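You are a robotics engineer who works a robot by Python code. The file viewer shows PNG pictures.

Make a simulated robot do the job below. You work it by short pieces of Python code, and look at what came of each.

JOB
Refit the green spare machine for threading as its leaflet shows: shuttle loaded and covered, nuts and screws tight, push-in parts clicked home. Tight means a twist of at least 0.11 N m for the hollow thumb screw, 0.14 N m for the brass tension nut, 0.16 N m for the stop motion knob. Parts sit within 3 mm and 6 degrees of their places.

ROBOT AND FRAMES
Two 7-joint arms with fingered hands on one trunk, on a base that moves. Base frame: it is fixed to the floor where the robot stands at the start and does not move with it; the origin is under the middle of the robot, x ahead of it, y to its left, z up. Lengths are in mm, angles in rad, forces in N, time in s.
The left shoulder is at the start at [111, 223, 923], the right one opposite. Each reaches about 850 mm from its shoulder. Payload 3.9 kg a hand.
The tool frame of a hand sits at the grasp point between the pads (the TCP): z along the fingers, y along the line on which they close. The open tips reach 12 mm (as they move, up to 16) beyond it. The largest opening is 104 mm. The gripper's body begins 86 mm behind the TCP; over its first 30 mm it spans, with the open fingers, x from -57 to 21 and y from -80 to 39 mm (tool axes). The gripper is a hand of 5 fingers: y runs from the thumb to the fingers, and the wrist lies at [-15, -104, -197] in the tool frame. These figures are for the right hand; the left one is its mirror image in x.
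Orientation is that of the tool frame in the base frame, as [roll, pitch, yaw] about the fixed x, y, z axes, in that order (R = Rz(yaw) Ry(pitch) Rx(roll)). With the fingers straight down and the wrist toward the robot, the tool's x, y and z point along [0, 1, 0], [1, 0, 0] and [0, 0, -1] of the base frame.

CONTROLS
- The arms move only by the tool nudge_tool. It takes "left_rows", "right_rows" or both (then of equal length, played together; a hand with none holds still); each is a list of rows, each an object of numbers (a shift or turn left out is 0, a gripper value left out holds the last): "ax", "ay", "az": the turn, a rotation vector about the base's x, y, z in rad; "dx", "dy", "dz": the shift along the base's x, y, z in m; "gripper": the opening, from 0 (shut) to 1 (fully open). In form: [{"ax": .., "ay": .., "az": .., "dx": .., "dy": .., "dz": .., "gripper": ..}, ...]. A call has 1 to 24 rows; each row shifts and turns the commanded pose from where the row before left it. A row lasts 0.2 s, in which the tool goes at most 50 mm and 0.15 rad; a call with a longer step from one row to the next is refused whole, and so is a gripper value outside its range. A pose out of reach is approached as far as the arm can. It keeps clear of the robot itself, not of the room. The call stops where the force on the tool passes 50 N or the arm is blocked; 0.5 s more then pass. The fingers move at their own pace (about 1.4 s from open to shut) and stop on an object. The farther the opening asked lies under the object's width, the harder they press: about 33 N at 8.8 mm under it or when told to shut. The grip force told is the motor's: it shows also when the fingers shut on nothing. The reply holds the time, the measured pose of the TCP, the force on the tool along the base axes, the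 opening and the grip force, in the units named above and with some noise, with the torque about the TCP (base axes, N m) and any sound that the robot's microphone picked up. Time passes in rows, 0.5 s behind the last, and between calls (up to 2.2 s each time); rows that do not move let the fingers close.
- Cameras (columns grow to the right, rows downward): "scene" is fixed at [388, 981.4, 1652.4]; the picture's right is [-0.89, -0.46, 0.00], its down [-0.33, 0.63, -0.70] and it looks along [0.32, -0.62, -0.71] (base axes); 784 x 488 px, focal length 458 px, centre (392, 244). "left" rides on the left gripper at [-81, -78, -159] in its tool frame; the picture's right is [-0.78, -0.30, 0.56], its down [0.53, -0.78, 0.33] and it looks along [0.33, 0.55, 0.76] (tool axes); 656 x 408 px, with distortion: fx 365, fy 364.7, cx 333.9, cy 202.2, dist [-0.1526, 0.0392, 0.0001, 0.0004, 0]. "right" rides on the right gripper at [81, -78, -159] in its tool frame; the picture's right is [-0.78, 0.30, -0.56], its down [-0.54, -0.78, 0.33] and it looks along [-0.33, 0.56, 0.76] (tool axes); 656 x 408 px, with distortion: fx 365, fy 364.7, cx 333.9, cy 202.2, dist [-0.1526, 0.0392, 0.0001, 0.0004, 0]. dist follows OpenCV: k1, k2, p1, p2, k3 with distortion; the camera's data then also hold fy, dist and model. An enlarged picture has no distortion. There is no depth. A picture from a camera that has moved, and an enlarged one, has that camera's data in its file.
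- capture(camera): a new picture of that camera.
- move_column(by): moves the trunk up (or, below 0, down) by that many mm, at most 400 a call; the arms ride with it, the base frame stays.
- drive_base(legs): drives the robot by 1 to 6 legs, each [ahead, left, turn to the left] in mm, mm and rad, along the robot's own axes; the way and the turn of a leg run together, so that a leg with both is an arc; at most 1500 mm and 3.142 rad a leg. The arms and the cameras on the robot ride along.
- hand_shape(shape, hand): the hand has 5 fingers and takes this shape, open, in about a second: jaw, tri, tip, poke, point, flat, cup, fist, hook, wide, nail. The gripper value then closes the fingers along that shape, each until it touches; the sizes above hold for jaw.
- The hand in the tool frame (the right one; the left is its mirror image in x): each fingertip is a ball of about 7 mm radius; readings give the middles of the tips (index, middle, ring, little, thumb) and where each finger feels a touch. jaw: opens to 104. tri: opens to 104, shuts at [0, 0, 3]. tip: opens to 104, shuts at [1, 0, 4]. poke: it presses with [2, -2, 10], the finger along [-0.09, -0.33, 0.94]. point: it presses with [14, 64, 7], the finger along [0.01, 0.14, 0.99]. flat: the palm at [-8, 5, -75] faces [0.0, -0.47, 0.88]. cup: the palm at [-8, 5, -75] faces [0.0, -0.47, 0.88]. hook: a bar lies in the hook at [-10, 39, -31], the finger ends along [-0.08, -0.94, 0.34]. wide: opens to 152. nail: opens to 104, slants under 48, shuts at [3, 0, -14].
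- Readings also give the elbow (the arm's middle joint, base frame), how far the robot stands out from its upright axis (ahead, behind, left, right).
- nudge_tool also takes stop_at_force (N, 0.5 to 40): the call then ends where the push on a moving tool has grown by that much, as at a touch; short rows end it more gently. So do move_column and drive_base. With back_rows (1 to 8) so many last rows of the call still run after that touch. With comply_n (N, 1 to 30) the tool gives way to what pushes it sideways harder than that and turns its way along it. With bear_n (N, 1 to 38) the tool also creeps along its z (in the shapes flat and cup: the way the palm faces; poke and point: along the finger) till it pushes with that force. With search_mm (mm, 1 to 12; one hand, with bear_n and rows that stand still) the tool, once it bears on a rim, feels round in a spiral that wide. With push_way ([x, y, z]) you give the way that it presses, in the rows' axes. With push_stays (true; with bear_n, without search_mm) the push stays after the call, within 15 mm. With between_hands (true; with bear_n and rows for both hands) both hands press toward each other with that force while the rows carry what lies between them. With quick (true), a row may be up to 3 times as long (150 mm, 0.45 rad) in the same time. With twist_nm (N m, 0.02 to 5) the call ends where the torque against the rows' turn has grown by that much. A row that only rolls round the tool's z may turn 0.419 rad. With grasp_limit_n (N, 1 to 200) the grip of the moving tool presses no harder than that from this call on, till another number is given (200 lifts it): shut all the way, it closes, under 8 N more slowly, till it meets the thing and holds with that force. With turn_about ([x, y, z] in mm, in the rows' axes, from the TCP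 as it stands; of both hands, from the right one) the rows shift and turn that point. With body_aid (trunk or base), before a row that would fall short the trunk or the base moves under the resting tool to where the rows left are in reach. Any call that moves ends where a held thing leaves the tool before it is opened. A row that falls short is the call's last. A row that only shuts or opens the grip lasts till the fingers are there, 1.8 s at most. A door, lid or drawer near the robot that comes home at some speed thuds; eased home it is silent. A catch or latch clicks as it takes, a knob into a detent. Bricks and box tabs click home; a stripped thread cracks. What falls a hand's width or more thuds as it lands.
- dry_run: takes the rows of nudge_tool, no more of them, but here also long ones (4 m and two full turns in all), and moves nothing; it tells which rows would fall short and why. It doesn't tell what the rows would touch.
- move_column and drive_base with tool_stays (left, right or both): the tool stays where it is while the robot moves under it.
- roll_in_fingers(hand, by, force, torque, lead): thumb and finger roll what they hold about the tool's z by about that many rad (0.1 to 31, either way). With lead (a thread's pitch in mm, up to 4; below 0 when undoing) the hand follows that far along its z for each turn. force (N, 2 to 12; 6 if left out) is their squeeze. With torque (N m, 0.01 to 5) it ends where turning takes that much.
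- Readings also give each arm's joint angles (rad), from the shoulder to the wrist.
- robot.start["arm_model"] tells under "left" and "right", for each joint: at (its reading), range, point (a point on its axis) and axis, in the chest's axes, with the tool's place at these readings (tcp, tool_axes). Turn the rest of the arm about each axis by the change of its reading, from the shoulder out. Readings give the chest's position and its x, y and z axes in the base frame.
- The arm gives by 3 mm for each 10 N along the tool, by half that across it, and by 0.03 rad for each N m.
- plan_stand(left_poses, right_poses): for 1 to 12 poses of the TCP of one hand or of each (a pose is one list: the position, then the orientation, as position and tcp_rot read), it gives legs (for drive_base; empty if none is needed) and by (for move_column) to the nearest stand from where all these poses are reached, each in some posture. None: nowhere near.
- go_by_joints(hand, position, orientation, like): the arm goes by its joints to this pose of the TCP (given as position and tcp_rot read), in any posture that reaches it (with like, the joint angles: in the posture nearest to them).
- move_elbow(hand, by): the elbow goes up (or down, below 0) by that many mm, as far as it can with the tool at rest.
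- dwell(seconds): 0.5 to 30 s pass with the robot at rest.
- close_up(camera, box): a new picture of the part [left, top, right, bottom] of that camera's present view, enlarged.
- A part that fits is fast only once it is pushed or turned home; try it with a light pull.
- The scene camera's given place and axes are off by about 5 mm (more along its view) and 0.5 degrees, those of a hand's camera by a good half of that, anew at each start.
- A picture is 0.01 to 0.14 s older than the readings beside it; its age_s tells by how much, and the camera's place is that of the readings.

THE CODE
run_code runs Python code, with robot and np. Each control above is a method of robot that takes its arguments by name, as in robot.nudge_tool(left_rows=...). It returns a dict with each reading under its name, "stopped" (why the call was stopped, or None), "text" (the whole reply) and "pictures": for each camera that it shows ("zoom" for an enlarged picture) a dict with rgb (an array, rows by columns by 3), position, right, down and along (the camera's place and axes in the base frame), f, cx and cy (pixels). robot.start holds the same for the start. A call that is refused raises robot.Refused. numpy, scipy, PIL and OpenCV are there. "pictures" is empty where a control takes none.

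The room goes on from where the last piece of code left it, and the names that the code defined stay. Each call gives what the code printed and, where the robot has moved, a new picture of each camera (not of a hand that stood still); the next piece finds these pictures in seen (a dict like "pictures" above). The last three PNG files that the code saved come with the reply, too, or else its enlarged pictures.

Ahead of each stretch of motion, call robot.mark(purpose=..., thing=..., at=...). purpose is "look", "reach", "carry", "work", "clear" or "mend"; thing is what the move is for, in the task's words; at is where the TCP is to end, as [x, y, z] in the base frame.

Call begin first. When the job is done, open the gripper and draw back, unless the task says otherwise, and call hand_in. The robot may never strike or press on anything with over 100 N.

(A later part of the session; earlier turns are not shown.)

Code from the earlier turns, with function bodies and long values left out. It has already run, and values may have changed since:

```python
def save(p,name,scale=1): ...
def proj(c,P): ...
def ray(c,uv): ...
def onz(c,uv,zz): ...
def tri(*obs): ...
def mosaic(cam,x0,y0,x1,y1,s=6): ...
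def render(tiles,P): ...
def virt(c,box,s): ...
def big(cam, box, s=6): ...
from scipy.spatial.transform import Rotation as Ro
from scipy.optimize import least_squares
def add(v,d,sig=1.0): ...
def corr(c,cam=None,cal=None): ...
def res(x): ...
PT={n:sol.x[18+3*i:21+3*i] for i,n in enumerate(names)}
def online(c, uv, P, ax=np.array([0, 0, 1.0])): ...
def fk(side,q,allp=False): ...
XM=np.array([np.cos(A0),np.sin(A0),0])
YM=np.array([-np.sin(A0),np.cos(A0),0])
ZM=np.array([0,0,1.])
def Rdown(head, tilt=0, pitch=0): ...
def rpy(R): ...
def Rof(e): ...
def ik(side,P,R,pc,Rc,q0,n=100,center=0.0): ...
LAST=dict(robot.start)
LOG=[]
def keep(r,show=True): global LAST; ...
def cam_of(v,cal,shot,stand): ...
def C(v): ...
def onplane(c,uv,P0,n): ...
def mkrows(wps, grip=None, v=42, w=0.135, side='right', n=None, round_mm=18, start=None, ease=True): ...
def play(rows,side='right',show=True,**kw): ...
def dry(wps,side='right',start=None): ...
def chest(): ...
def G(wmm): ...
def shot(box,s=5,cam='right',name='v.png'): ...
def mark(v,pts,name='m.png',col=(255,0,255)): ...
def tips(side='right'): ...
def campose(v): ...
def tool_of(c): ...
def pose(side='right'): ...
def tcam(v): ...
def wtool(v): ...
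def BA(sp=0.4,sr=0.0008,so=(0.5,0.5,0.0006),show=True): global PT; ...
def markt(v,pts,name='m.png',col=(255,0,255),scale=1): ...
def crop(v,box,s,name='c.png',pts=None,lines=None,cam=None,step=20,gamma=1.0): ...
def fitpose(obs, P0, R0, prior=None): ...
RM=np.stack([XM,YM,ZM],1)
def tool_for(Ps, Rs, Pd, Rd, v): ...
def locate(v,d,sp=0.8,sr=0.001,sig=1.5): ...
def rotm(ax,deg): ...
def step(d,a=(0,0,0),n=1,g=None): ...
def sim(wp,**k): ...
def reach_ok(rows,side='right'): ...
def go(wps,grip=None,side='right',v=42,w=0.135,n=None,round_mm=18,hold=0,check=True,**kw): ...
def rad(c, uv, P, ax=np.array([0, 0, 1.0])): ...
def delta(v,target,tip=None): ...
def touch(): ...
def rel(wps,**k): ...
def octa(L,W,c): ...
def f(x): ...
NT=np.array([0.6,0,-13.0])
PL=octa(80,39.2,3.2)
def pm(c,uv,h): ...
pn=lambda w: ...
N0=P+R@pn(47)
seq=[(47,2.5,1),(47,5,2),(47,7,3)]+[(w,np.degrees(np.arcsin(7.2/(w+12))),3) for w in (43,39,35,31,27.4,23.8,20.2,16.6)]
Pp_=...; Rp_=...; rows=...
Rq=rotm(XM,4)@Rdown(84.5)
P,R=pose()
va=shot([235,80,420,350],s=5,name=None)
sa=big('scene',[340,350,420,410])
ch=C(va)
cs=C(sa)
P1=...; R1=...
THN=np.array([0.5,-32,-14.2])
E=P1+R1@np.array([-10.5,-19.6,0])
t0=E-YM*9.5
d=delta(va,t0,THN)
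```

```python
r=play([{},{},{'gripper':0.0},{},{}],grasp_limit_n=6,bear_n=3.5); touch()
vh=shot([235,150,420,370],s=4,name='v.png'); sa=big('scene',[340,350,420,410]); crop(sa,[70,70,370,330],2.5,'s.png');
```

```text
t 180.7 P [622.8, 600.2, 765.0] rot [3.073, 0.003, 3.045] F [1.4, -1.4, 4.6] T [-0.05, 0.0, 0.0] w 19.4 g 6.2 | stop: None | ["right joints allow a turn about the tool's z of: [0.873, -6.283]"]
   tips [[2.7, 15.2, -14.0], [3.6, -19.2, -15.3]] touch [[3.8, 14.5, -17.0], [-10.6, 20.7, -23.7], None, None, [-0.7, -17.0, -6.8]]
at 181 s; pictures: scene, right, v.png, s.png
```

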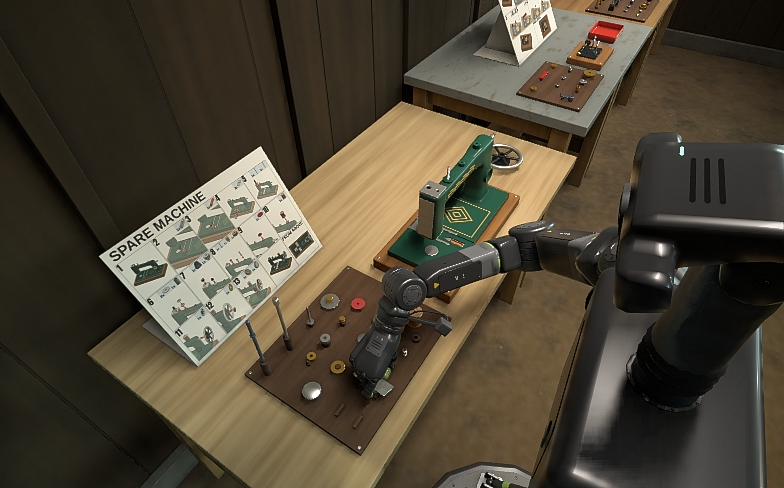

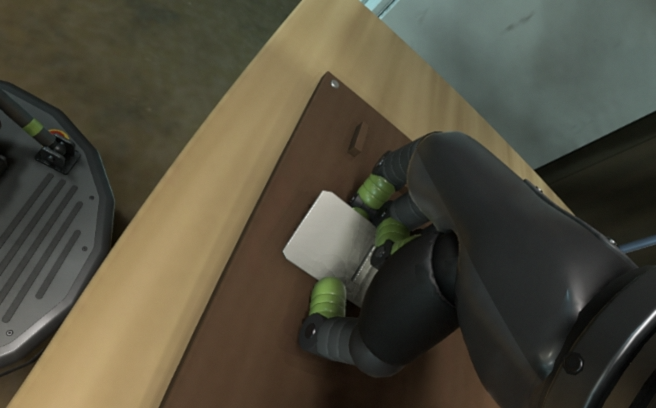

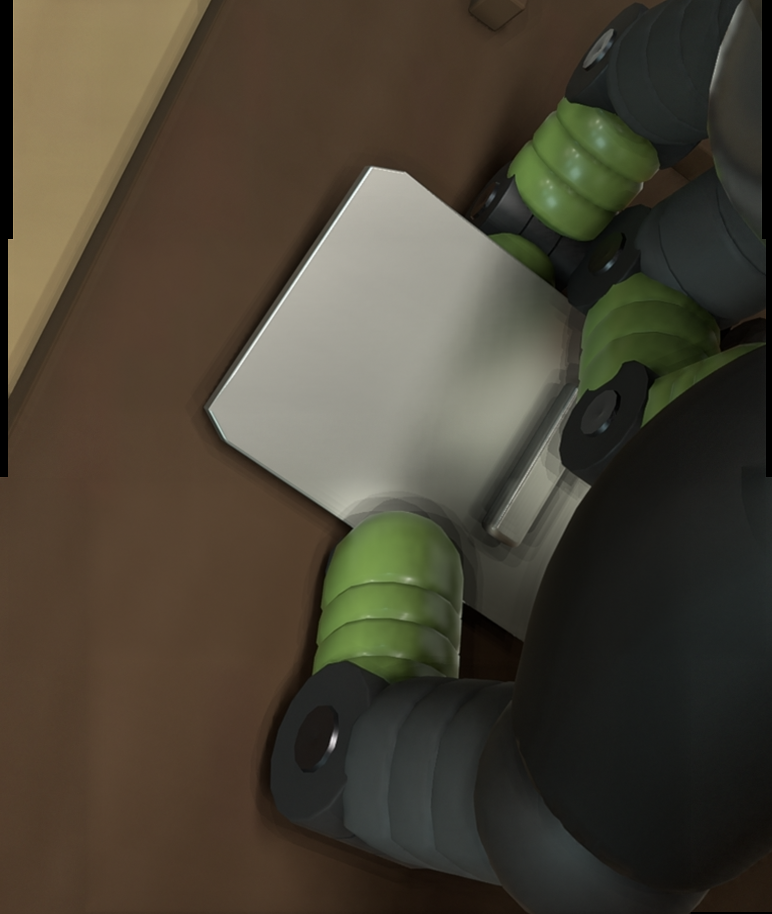

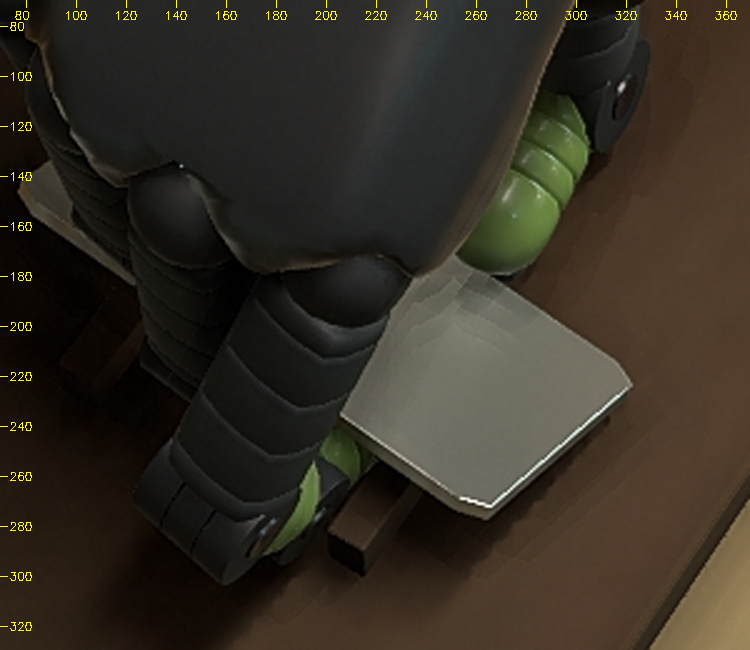

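```python
ch=C(vh); cs=C(sa)
P1,R1=fitpose([(ch,PL['NL'],(370,167),4),(ch,PL['LN'],(406,173),4),(ch,PL['NR'],(209,408),4),(ch,PL['RN'],(228,442),4),(cs,PL['NL'],(266,272),1),(cs,PL['LN'],(253,268),1),(cs,PL['NR'],(322.5,223),1),(cs,PL['RN'],(316,213),1),(cs,PL['FL'],(76.5,146),1),(ch,(-1.7,-11.5,3),(491,526),6)],P1,R1)
print(P1.round(1),Ro.from_matrix(RM.T@R1).as_euler('xyz',degrees=True).round(1))
robot.mark(purpose='carry',thing='slide plate',at=[575,188,801])
r=play(step(ZM*8,n=3)+step(ZM*8+YM*6,a=-XM*np.radians(10),n=4)); touch()
vh=shot([235,150,420,370],s=4,name='v.png'); sa=big('scene',[340,350,420,410]); crop(sa,[50,50,370,330],2.5,'s.png');
```

```text
res [ 0.9 -0.2  0.2 -0.2  1.   0.6  0.6  0.3  0.5  0.2  0.4  0.5  0.1 -0.2  0.1  0.9  0.5  0.2 -0.   1.5]
[631.7 602.  780.9] [27.3  1.3 -2.3]
t 182.5 P [621.8, 607.5, 778.8] rot [-3.035, 0.0, 3.043] F [0.2, -0.3, -0.5] T [0.0, -0.02, 0.01] w 17.3 g 6.1 | stop: None | ["right joints allow a turn about the tool's z of: [0.698, -5.934]"]
   tips [[3.1, 13.8, -13.6], [3.4, -18.3, -14.8]] touch [[1.6, 11.5, -19.6], [-9.2, 22.8, -23.0], None, None, [0.6, -11.3, -8.7]]
at 183 s; pictures: scene, right, v.png, s.png
```

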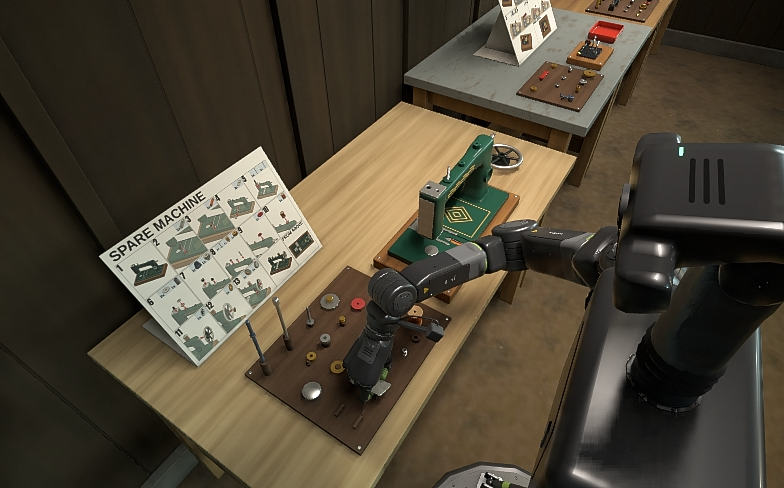

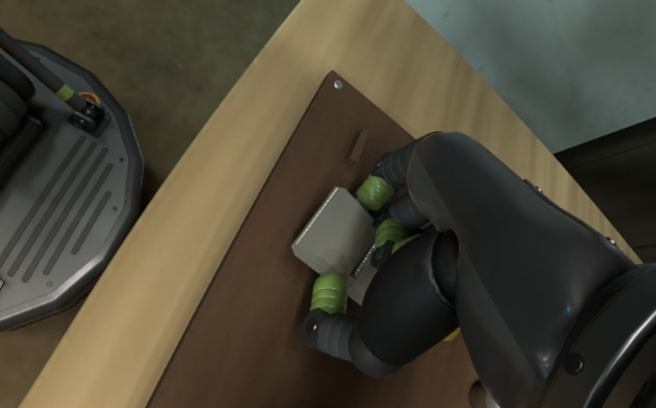

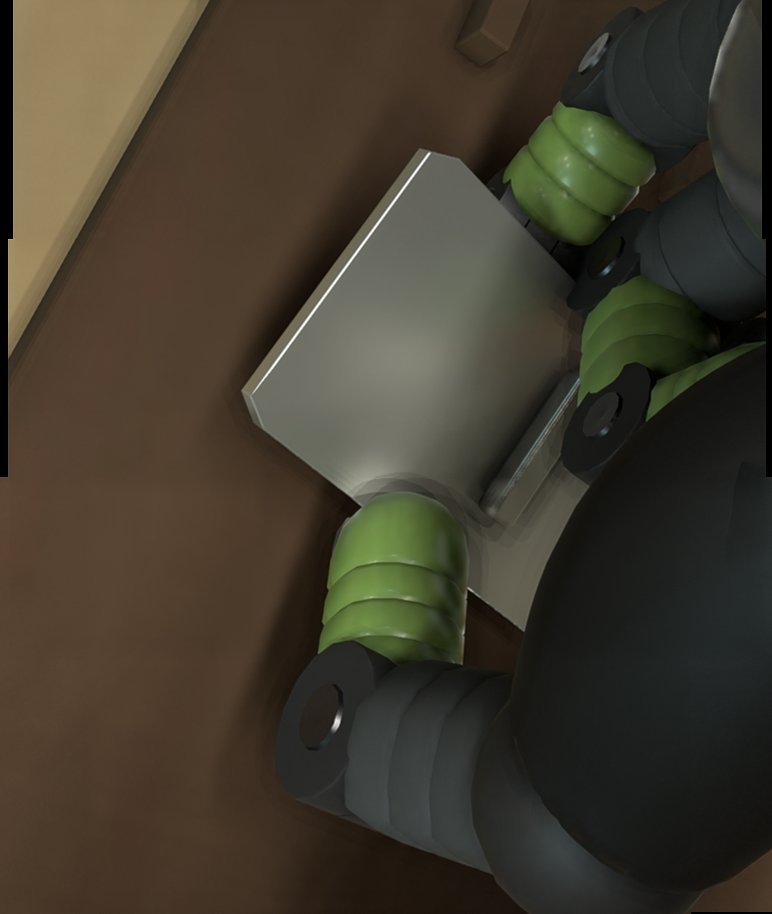

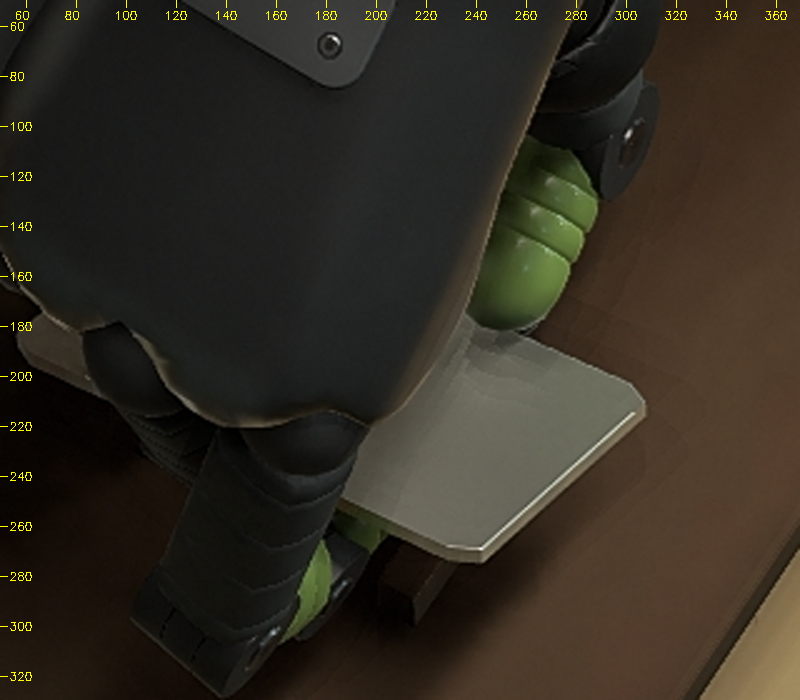

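```python
ch=C(vh); cs=C(sa)
P1,R1=fitpose([(ch,PL['NL'],(430,152),4),(ch,PL['LN'],(460,159),4),(ch,PL['NR'],(252,395),4),(ch,PL['RN'],(262,424),4),(cs,PL['NL'],(242,269),1),(cs,PL['LN'],(229,268),1),(cs,PL['NR'],(306,212),1),(cs,PL['RN'],(301,202),1),(cs,PL['FL'],(56,183),1.5),(ch,(-1.7,-11.5,3),(486,507),6)],P1,R1)
print(P1.round(1),Ro.from_matrix(RM.T@R1).as_euler('xyz',degrees=True).round(1))
for k in ['LF','RF','LN','RN']: print(k,(P1+R1@(np.array(PL[k])-[0,0,2.5])).round(1))
Pw,Rw=wtool(vh); print([(Pw+Rw@np.array(LAST['right_fingertips'][k])).round(1) for k in (0,4)])
print('bars',[onz(cs,uv,777.4).round(1) for uv in [(201,284),(215,291),(94,216),(108,224)]])
```

```text
res [ 0.  -0.1 -0.2 -0.1 -0.  -0.2  0.6  0.5  0.1  0.  -0.5 -0.1  1.1 -1.   0.   1.6 -0.4  0.2  0.7  1.3]
[632.3 613.5 791.4] [20.5 16.3  0.4]
LF [669.7 629.5 785.6]
RF [662.5 593.2 772.4]
LN [600.8 635.7 805.8]
RN [593.7 599.4 792.7]
[array([619.4, 621.2, 791.1]), array([616. , 589.6, 795.7])]
bars [array([614.8, 631.4, 777.4]), array([609.4, 631.4, 777.4]), array([658.8, 627. , 777.4]), array([653.1, 627.3, 777.4])]
at 183 s; pictures: none, as the robot has not moved
```

```python
robot.mark(purpose='mend',thing='slide plate',at=[620,608,766])
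P,R=pose(); Rn=rotm(XM,-9)@R; B=P+R@NT; Pn=B+YM*4-Rn@NT
r=play(mkrows([(Pn,Rn)],n=3)+step(-ZM*13,n=5),stop_at_force=2); touch()
r=play([{'gripper':G(35)},{'gripper':G(50)},{},{}]); touch()
vh=shot([235,150,420,370],s=4,name='v.png'); sa=big('scene',[340,350,420,410]); crop(sa,[50,50,370,330],2.5,'s.png');
```

```text
t 184.4 P [622.2, 608.3, 773.8] rot [-2.88, 0.003, 3.044] F [1.0, 0.0, -0.4] T [0.02, -0.02, 0.0] w 13.9 g 4.5 | stop: stopped in row 7 (right hand): the force on the tool changed by as much as was asked; the commanded pose now lies on the row's line, as far along as the tool got | ["right joints allow a turn about the tool's z of: [0.524, -5.934]", "stopped in row 7 (right hand): the force on the tool changed by as much as was asked; the commanded pose now lies on the row's line, as far along as the tool got"]
   tips [[3.2, 13.6, -13.0], [2.8, -16.0, -15.3]] touch [[2.5, 12.7, -17.5], [-10.0, 25.1, -22.9], None, None, [1.5, -9.5, -9.2]]
t 186.8 P [622.2, 608.3, 774.1] rot [-2.88, 0.003, 3.044] F [0.0, 0.9, 0.8] T [0.01, -0.01, 0.0] w 50.1 g 0.2 | stop: None | ["right joints allow a turn about the tool's z of: [0.524, -5.934]"]
   tips [[0.0, 32.6, -11.9], [0.3, -32.9, -13.2]] touch [[1.2, 32.0, -11.3], None, None, None, None]
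at 187 s; pictures: scene, right, v.png, s.png
```

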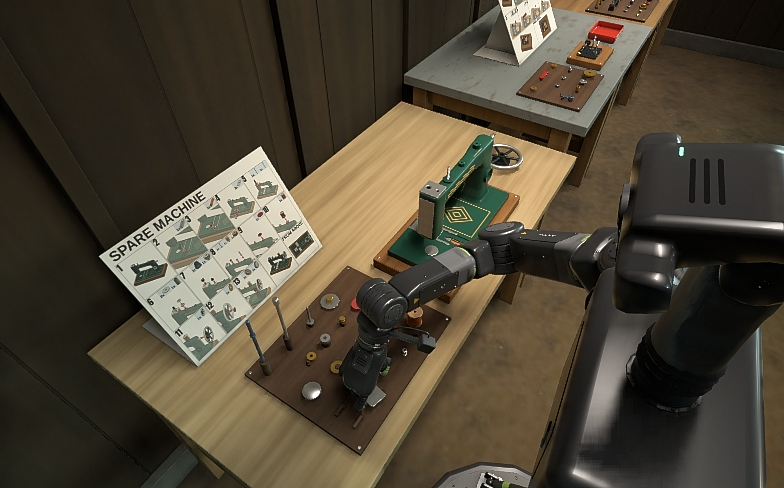

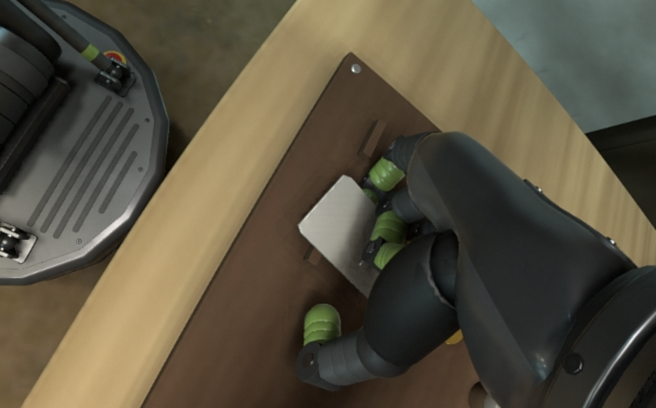

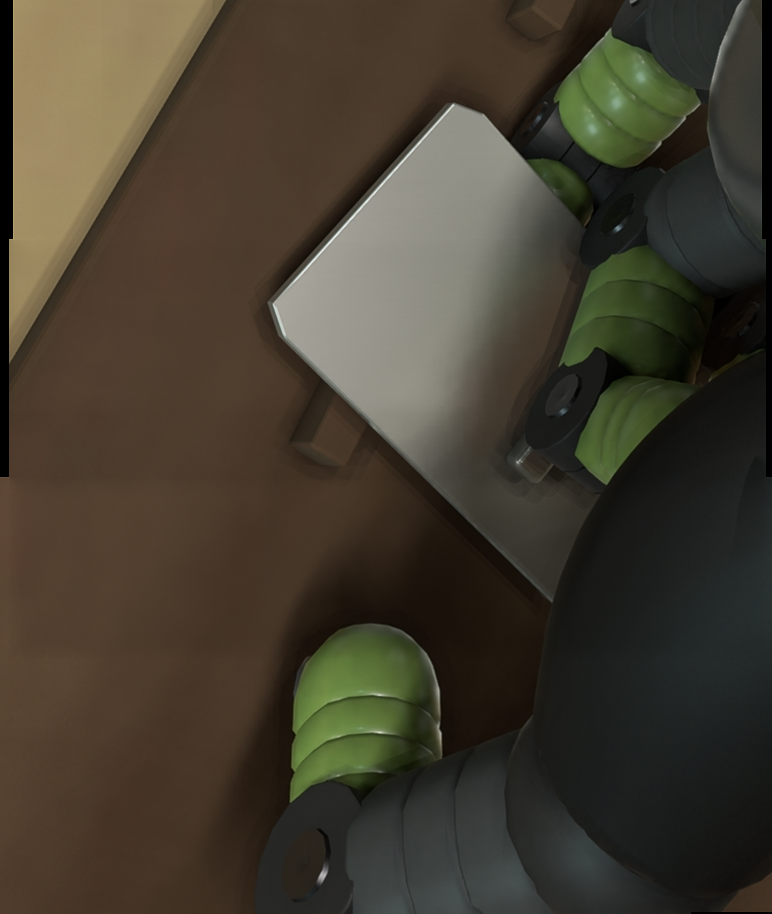

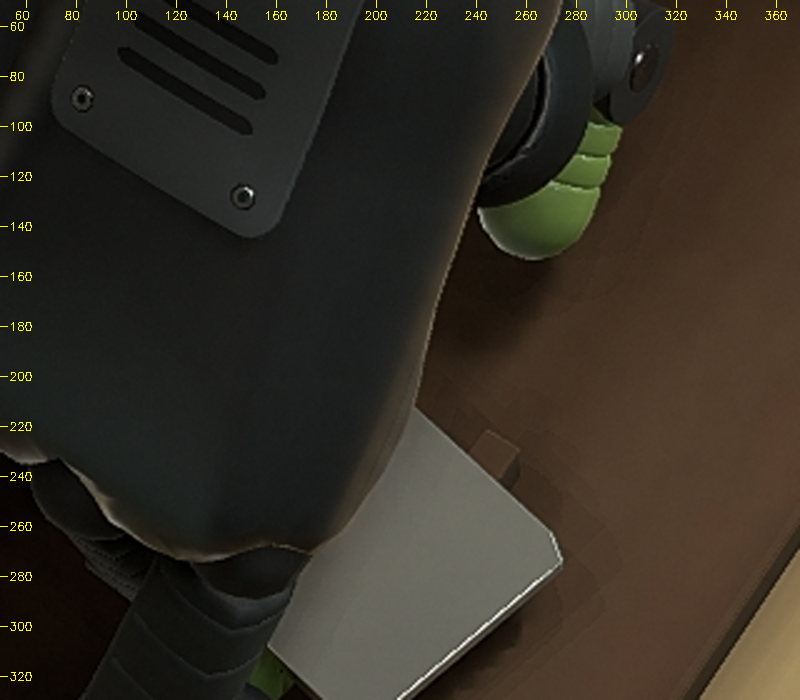

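```python
P,R=pose(); I0=P+R@np.array([0.4,32,-12.5]); print(I0)
rows=[]; Pp_,Rp_=P,R
for i in range(1,8):
    f_=i/7; w=50+54*f_; fz=min(1,f_*1.7)
    Rn=rotm(XM,2*f_)@R; Pn=I0+ZM*1.5*f_-YM*1.0*f_-Rn@np.array([0.6,32+26*f_,-12.5+15.3*fz])
    rows+=step(Pn-Pp_,a=Ro.from_matrix(Rn@Rp_.T).as_rotvec(),g=G(w) if i>1 else None); Pp_,Rp_=Pn,Rn
r=play(rows+[{}],grasp_limit_n=200); touch()
sa=big('scene',[335,350,420,420]); crop(sa,[50,80,420,400],2.5,'s.png'); vh=shot([235,110,420,330],s=4,name='v.png')
```

```text
[624.37807336 641.77952662 779.03427433]
t 189.0 P [620.2, 586.4, 795.1] rot [-2.91, 0.0, 3.044] F [-0.2, -0.1, 0.4] T [0.0, 0.01, 0.01] w 90.1 g 0.1 | stop: None | ["right joints allow a turn about the tool's z of: [0.698, -5.934]"]
   tips [[0.5, 58.5, 1.7], [-0.1, -58.9, 0.9]] touch None
at 194 s; pictures: scene, right, s.png, v.png
```

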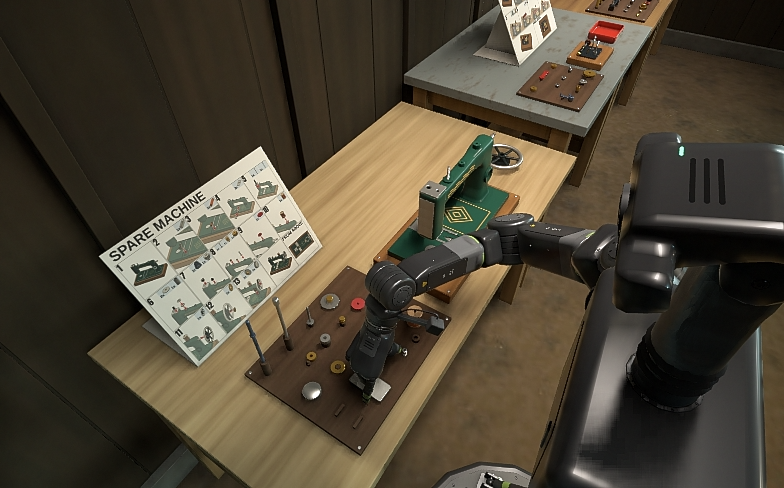

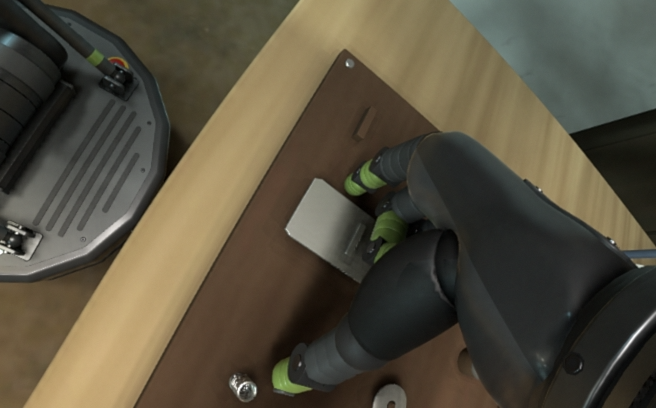

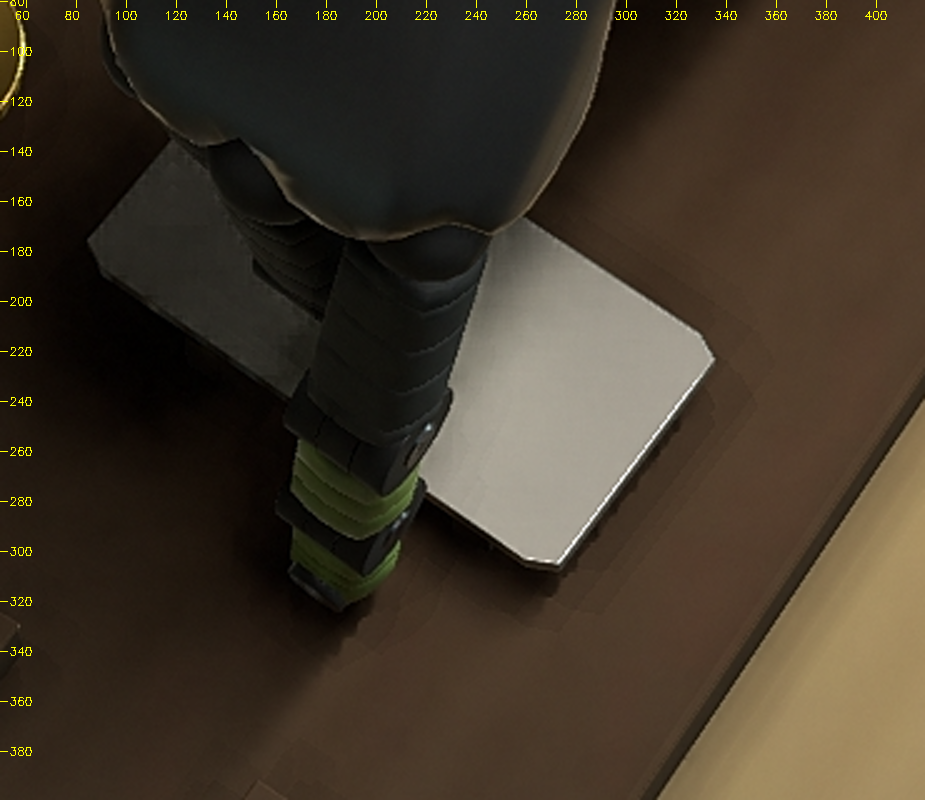

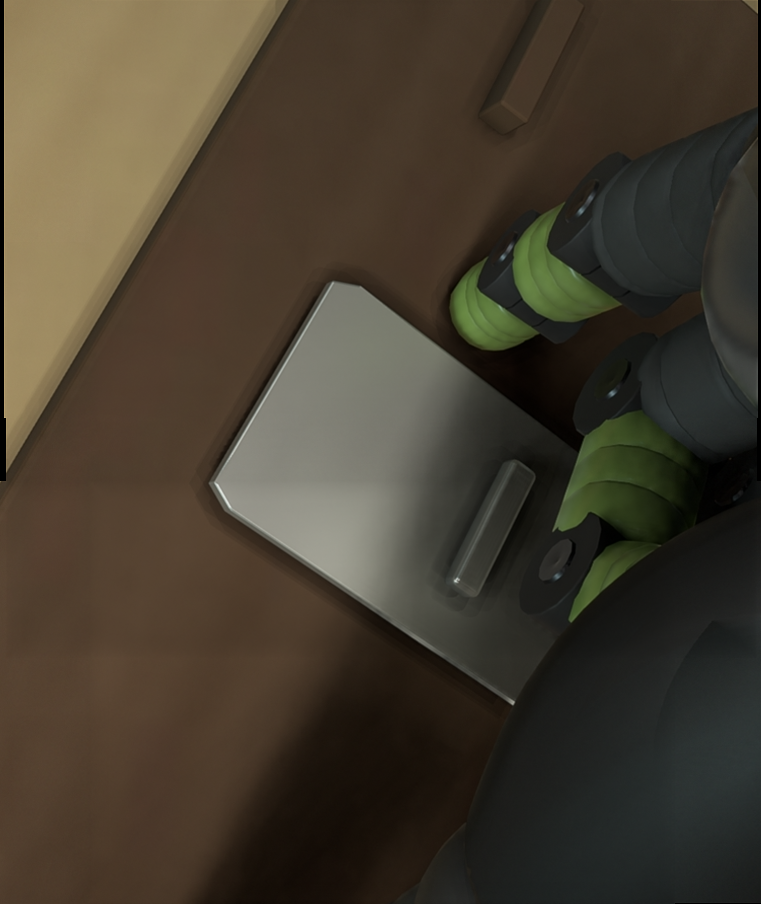

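```python
cs=C(sa)
def f(x):
    R=RM@rotm(ZM,x[2]); P=np.array([x[0],x[1],779.7])
    return np.concatenate([proj(cs,P+R@np.array(PL[k]))-uv for k,uv in dict(NL=(272,305),LN=(259,303),NR=(335.5,223),RN=(330,213),FL=(85,176),LF=(90,187)).items()])
s=least_squares(f,[632,614,0]); print(s.x,s.fun.round(1)); P1=np.array([s.x[0],s.x[1],779.7]); R1=RM@rotm(ZM,s.x[2])
Rq=Rdown(84.5+s.x[2]); B1=P1+R1@np.array([-12,0,0]); P,R=pose()
robot.mark(purpose='reach',thing='slide plate',at=[float(x) for x in (B1-Rq@NT).round()])
r=go([(P+ZM*12+YM*3,R),(B1-Rq@NT+ZM*32,Rq),(B1-Rq@NT+ZM*15,Rq)],grip=[(0.35,G(48))],v=12,w=0.09,round_mm=4,hold=1,check=False); touch()
va=shot([235,80,420,350],s=5,name=None); mark(va,{**{k:P1+R1@np.array(p) for k,p in PL.items()},'tfl':PT['tfl']})
```

```text
[635.47124437 609.48764549  -2.33707571] [ 1.   0.3  0.6  0.4 -0.4  0.6 -1.1 -0.4 -0.3 -0.3  0.1 -0.6]
t 199.3 P [626.2, 609.4, 781.0] rot [-3.141, 0.003, 3.008] F [-0.1, 0.0, 0.1] T [-0.01, 0.03, 0.02] w 44.5 g 0.0 | stop: None | ["right joints allow a turn about the tool's z of: [0.698, -6.109]"]
  err [ 1.2 -1.1  0.5] [-0.001 -0.003  0.001] q [0.74, 0.63, -1.005, 1.888, -1.955, 1.136, 2.66] elb [448.0, 260.1, 945.6]
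   tips [[0.7, 27.0, -13.6], [0.8, -27.5, -12.9]] touch None
FL [ 845.3 1017.5]; LF [825.3 987.7]; FR [ 783.8 1299.5]; RF [ 753.7 1302.3]; NL [317.4 671. ]; LN [353.6 676. ]; NR [187.9 958. ]; RN [214.  995.7]; tfl [414.6  81.8];
at 199 s; pictures: scene, right, m.png
```

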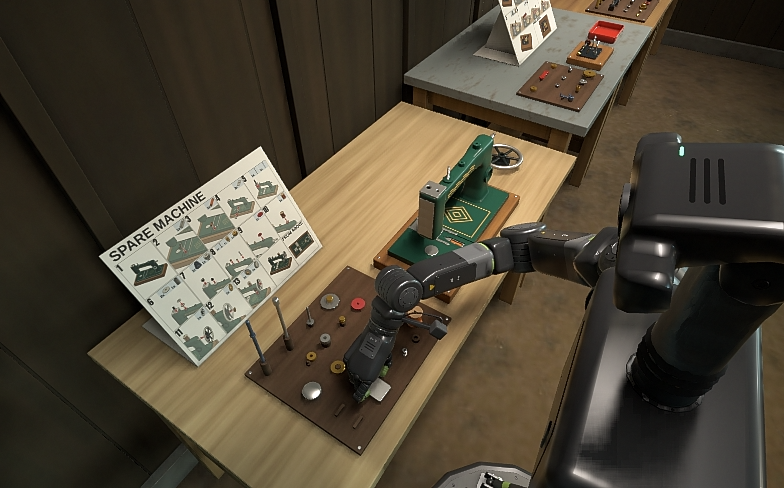

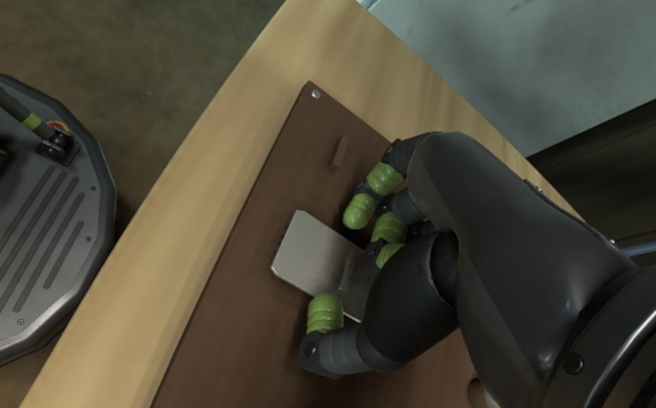

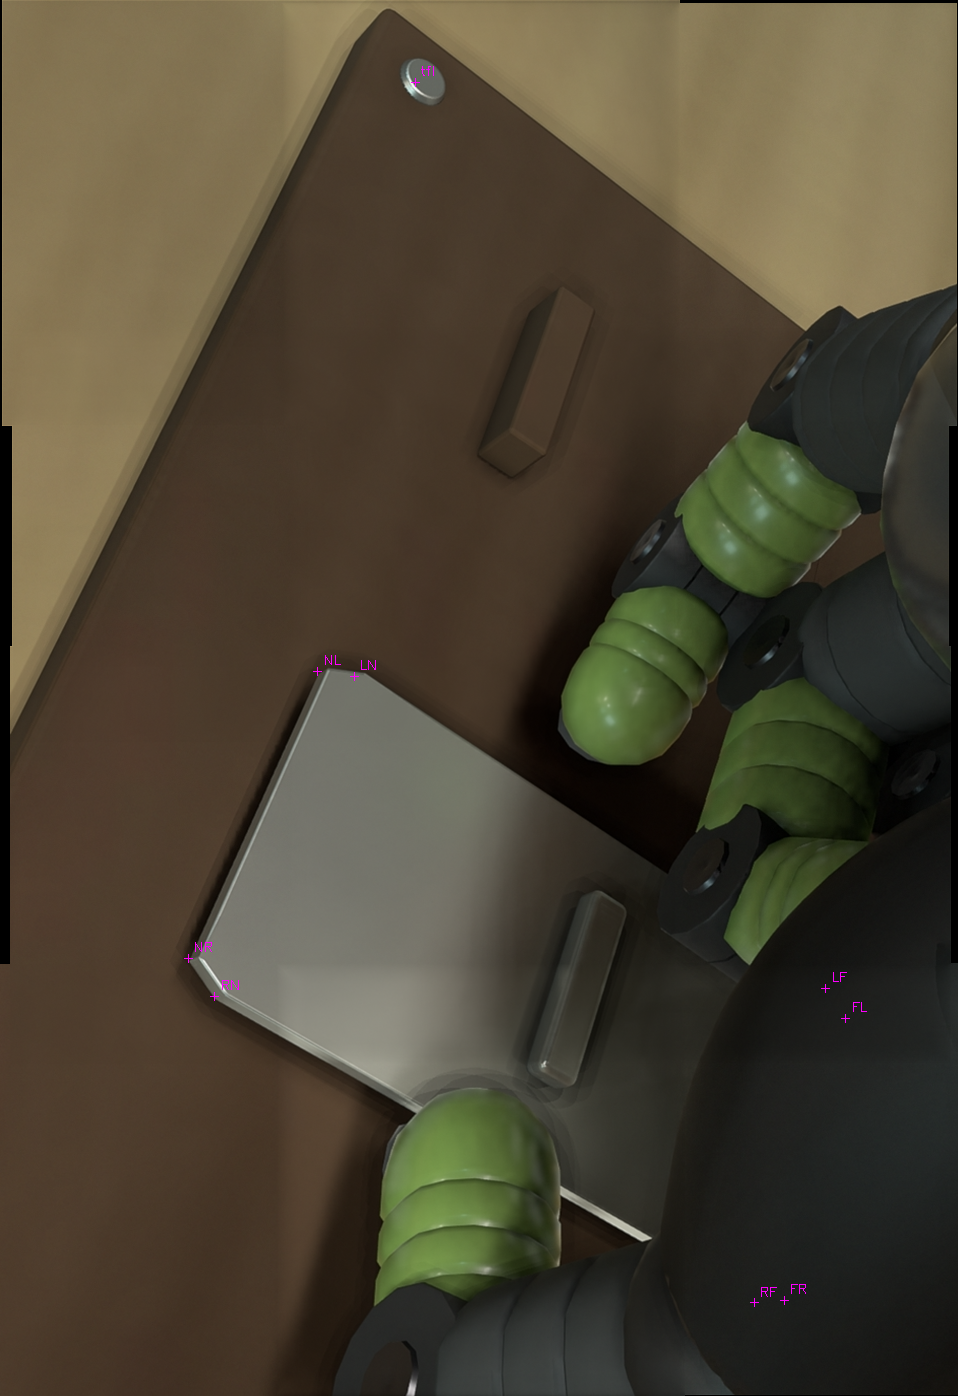

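```python
PT.update({'q2'+k:P1+R1@np.array(p) for k,p in PL.items()})
locate(va,dict(tfl=(424,78),q2NL=(329,669),q2LN=(365,674),q2NR=(201,958),q2RN=(227,993)),sig=3)
d=delta(va,B1+ZM*0.2,NT); print(d)
r=play(step(d*[1,1,0.2],n=2)+step([0,0,d[2]*0.8],n=4),stop_at_force=3); touch()
r=play([{'gripper':0.0}],grasp_limit_n=9); touch()
tc=LOG[-1].get('right_touch')
if tc and tc[0] and tc[4] and 28<LAST['right_grip_width']<36:
    robot.mark(purpose='carry',thing='slide plate',at=[575,188,801])
    r=rel([((0,0,22),None)],v=10,check=False); touch()
vh=shot([235,80,420,350],s=5,name=None); mark(vh,{'tfl':PT['tfl']}); sa=big('scene',[335,350,420,420]); crop(sa,[50,80,420,400],2.5,'s.png');
```

```text
shot [-1.177   0.1832  0.2048 -0.0002 -0.0003  0.    ] res px [-0.2  1.7 -0.2  0.  -0.1  0.  -0.7 -1.9 -0.5  0.9]
[ -0.51352283   1.64460577 -14.41410229]
t 200.9 P [624.2, 612.8, 765.8] rot [-3.141, 0.002, 3.008] F [0.1, -0.4, 0.3] T [0.01, 0.01, 0.0] w 47.7 g 0.1 | stop: None | ["right joints allow a turn about the tool's z of: [0.698, -6.109]"]
   tips [[1.3, 31.3, -14.5], [1.5, -31.9, -13.9]] touch None
t 202.4 P [624.5, 613.2, 768.3] rot [3.139, 0.007, 3.005] F [0.9, -1.6, 3.5] T [-0.05, -0.03, 0.0] w 33.7 g 8.9 | stop: None | ["right joints allow a turn about the tool's z of: [0.698, -6.109]"]
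   tips [[2.2, 23.2, -15.0], [2.3, -24.5, -14.9]] touch [[1.8, 17.8, -14.4], None, None, None, [3.4, -20.7, -10.1]]
t 203.7 P [624.8, 611.9, 788.5] rot [-3.141, 0.006, 3.008] F [0.8, 0.1, -0.9] T [0.01, -0.04, 0.0] w 27.5 g 7.7 | stop: None | ["right joints allow a turn about the tool's z of: [0.698, -6.109]"]
  err [-0.7 -0.1 -1.3]  q [0.749, 0.625, -0.998, 1.901, -1.953, 1.154, 2.676] elb [449.9, 259.8, 947.5]
   tips [[3.1, 18.1, -15.5], [2.5, -21.7, -16.0]] touch None
tfl [394.2 124.8];
at 205 s; pictures: scene, right, m.png, s.png
```

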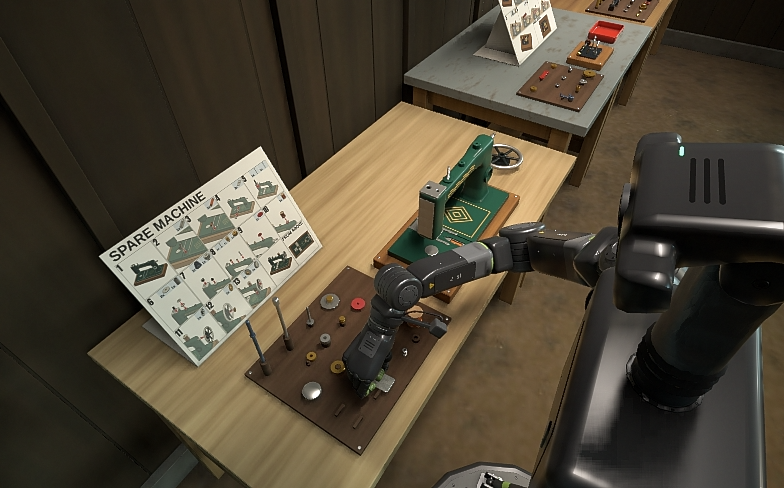

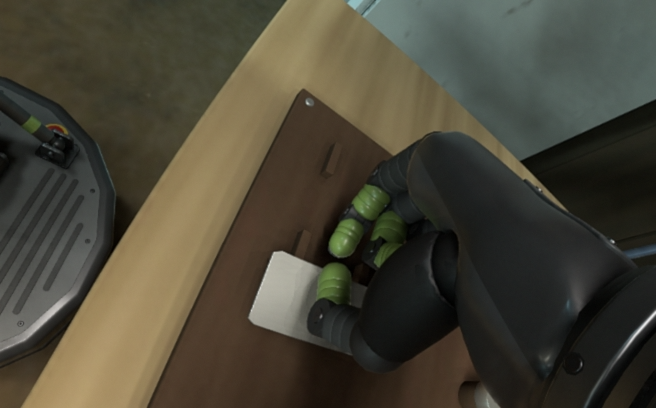

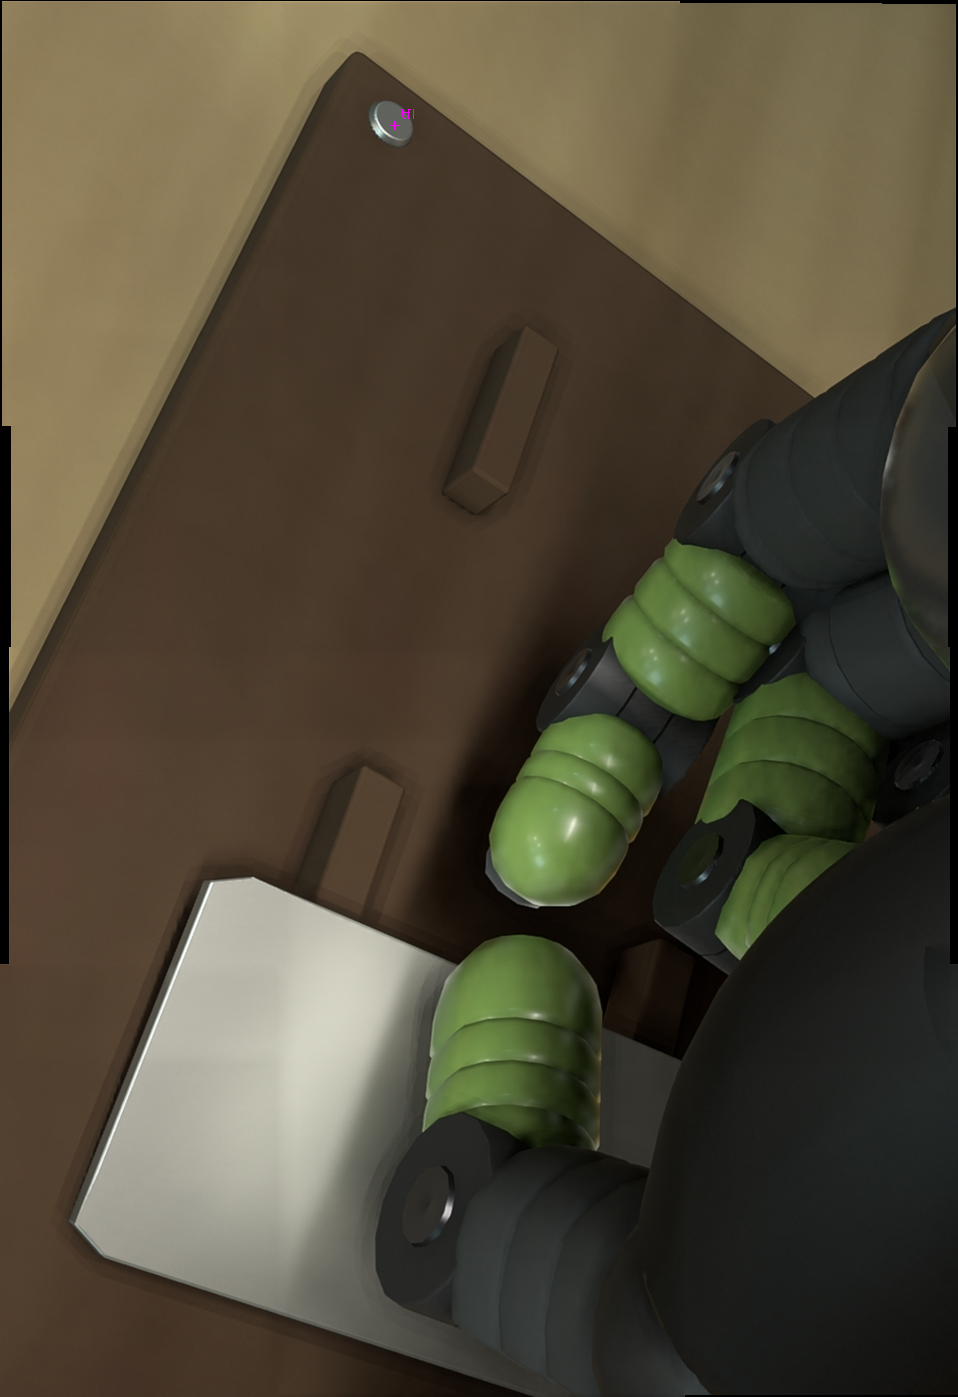

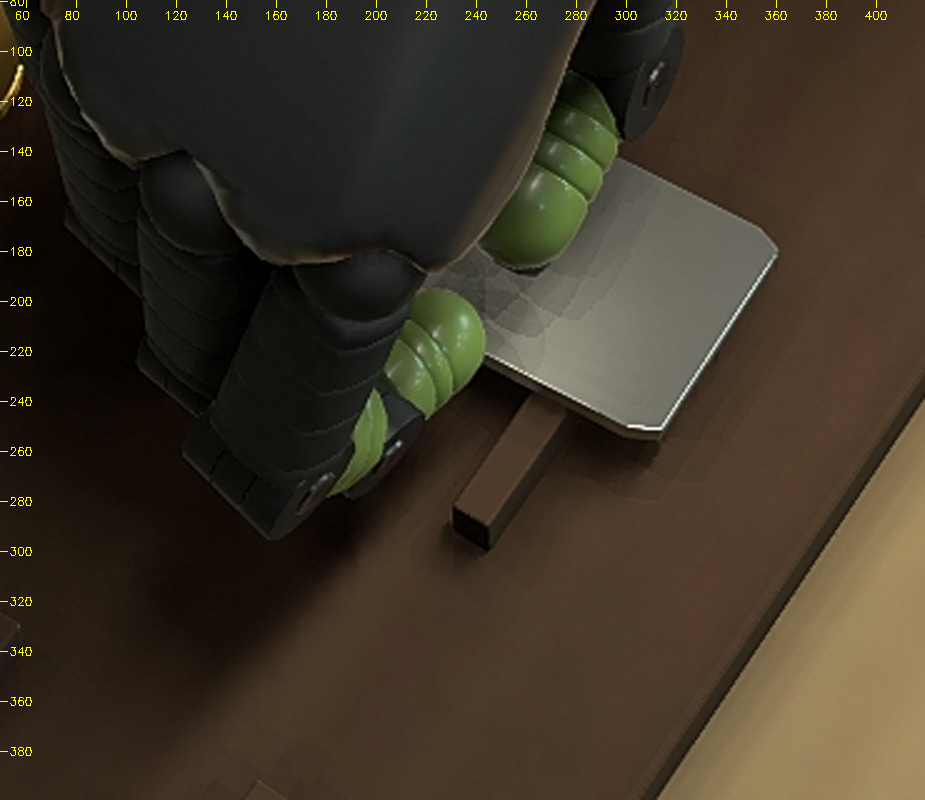

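```python
locate(vh,dict(tfl=(393,121)))
ch=C(vh); cs=C(sa)
P1,R1=fitpose([(ch,PL['NL'],(211,882),3),(ch,PL['LN'],(252,879),3),(ch,PL['NR'],(76,1221),3),(ch,PL['RN'],(104,1255),3),(cs,PL['NL'],(314,251),1),(cs,PL['LN'],(300,250),1),(cs,PL['NR'],(361,179),1),(cs,PL['RN'],(354,171),1)],np.array([630,592,776.]),RM@rotm([1,0,0],14))
print(P1.round(1),Ro.from_matrix(RM.T@R1).as_euler('xyz',degrees=True).round(1))
for k in ['LF','RF','LN','RN']: print(k,(P1+R1@np.array(PL[k])).round(1))
print(LAST['right_fingertips'])
crop(vh,[440,760,680,1000],4,'c1.png',gamma=0.6);
```

```text
shot [ 0.1343  0.4143  0.1242 -0.0002  0.0001  0.    ] res px [0.1 0.2]
res [ 0.5 -0.   0.1 -0.2 -0.1  0.5  0.   0.  -0.2  0.1  0.5  0.3  0.4  0.4 -0.3 -0.2]
[634.9 592.8 774.3] [14.   2.4  5.8]
LF [671.  612.  777.6]
RF [670.8 574.  768.1]
LN [599.1 611.7 780.6]
RN [598.8 573.7 771.1]
[[3.1, 18.1, -15.5], [-8.7, -3.3, -54.1], [-24.9, -5.8, -61.3], [-35.3, -6.8, -67.3], [2.5, -21.7, -16.0]]
at 205 s; pictures: c1.png
```

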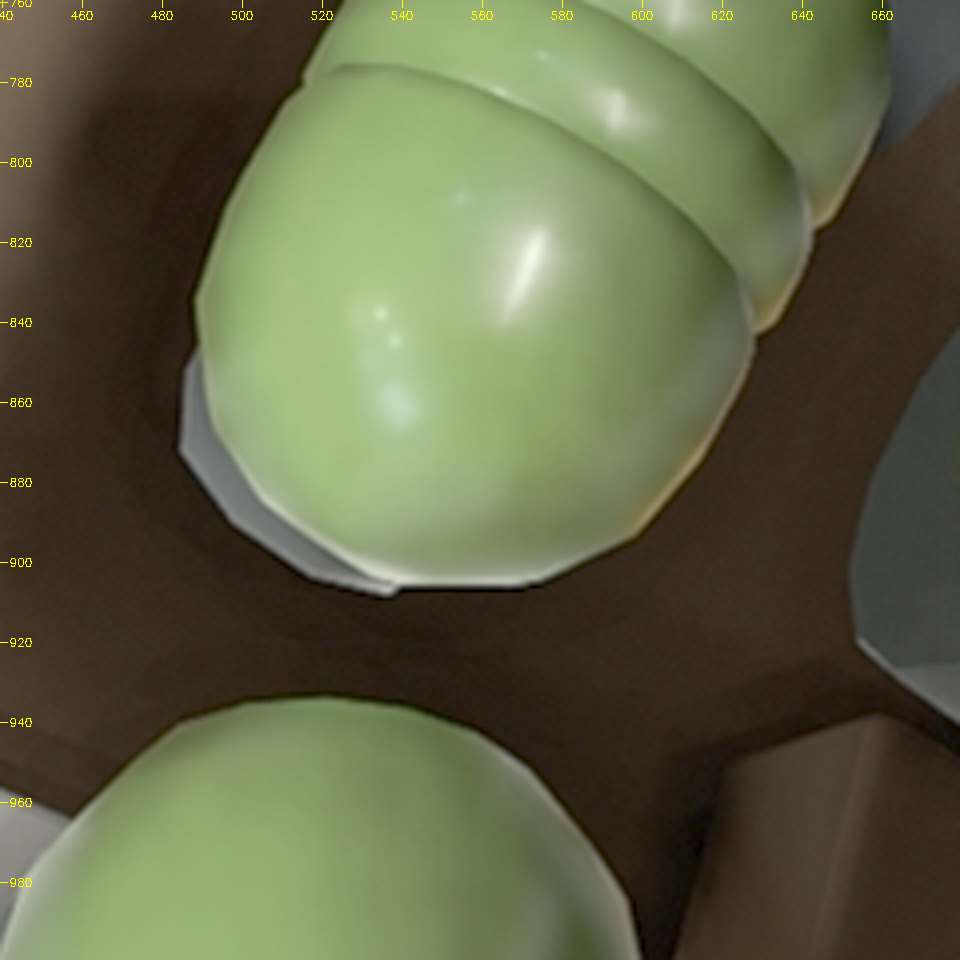

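```python
P1=np.array([635,592.8,776.3]); R1=RM@rotm(ZM,5.8)@rotm([1,0,0],15)
Rq=rotm(R1[:,0],12)@Rdown(90.3); B1=P1+R1@np.array([-11.5,-2,5.5])
robot.mark(purpose='reach',thing='slide plate',at=[float(x) for x in (B1-Rq@NT).round()])
r=go([(B1-Rq@NT+ZM*13,Rq)],grip=G(44),v=10,w=0.07,hold=2,check=False); touch()
va=shot([235,100,420,370],s=5,name=None); mark(va,{**{k:P1+R1@np.array(p) for k,p in PL.items()},'tfl':PT['tfl']}); sa=big('scene',[335,350,420,420]); crop(sa,[50,80,420,400],2.5,'s.png',pts={k:P1+R1@np.array(p) for k,p in PL.items()});
```

```text
t 206.3 P [624.9, 592.5, 781.0] rot [2.931, 0.002, -3.139] F [0.3, -0.1, 0.5] T [-0.03, 0.0, 0.02] w 43.7 g 0.1 | stop: None | ["right joints allow a turn about the tool's z of: [0.524, -6.283]"]
  err [-0.4  1.  -0.1] [ 0.002 -0.    -0.002] q [0.648, 0.707, -0.901, 1.805, -1.614, 1.045, 2.229] elb [418.5, 237.4, 941.8]
   tips [[0.8, 29.5, -13.9], [0.7, -30.1, -14.4]] touch None
FL [846.  934.2]; LF [826.5 904.4]; FR [ 774.6 1218.7]; RF [ 744.  1221.9]; NL [316.3 593.4]; LN [353.1 597.7]; NR [179.9 886.5]; RN [205.5 923.9]; tfl [454.3  78.1];
at 206 s; pictures: scene, right, m.png, s.png
```

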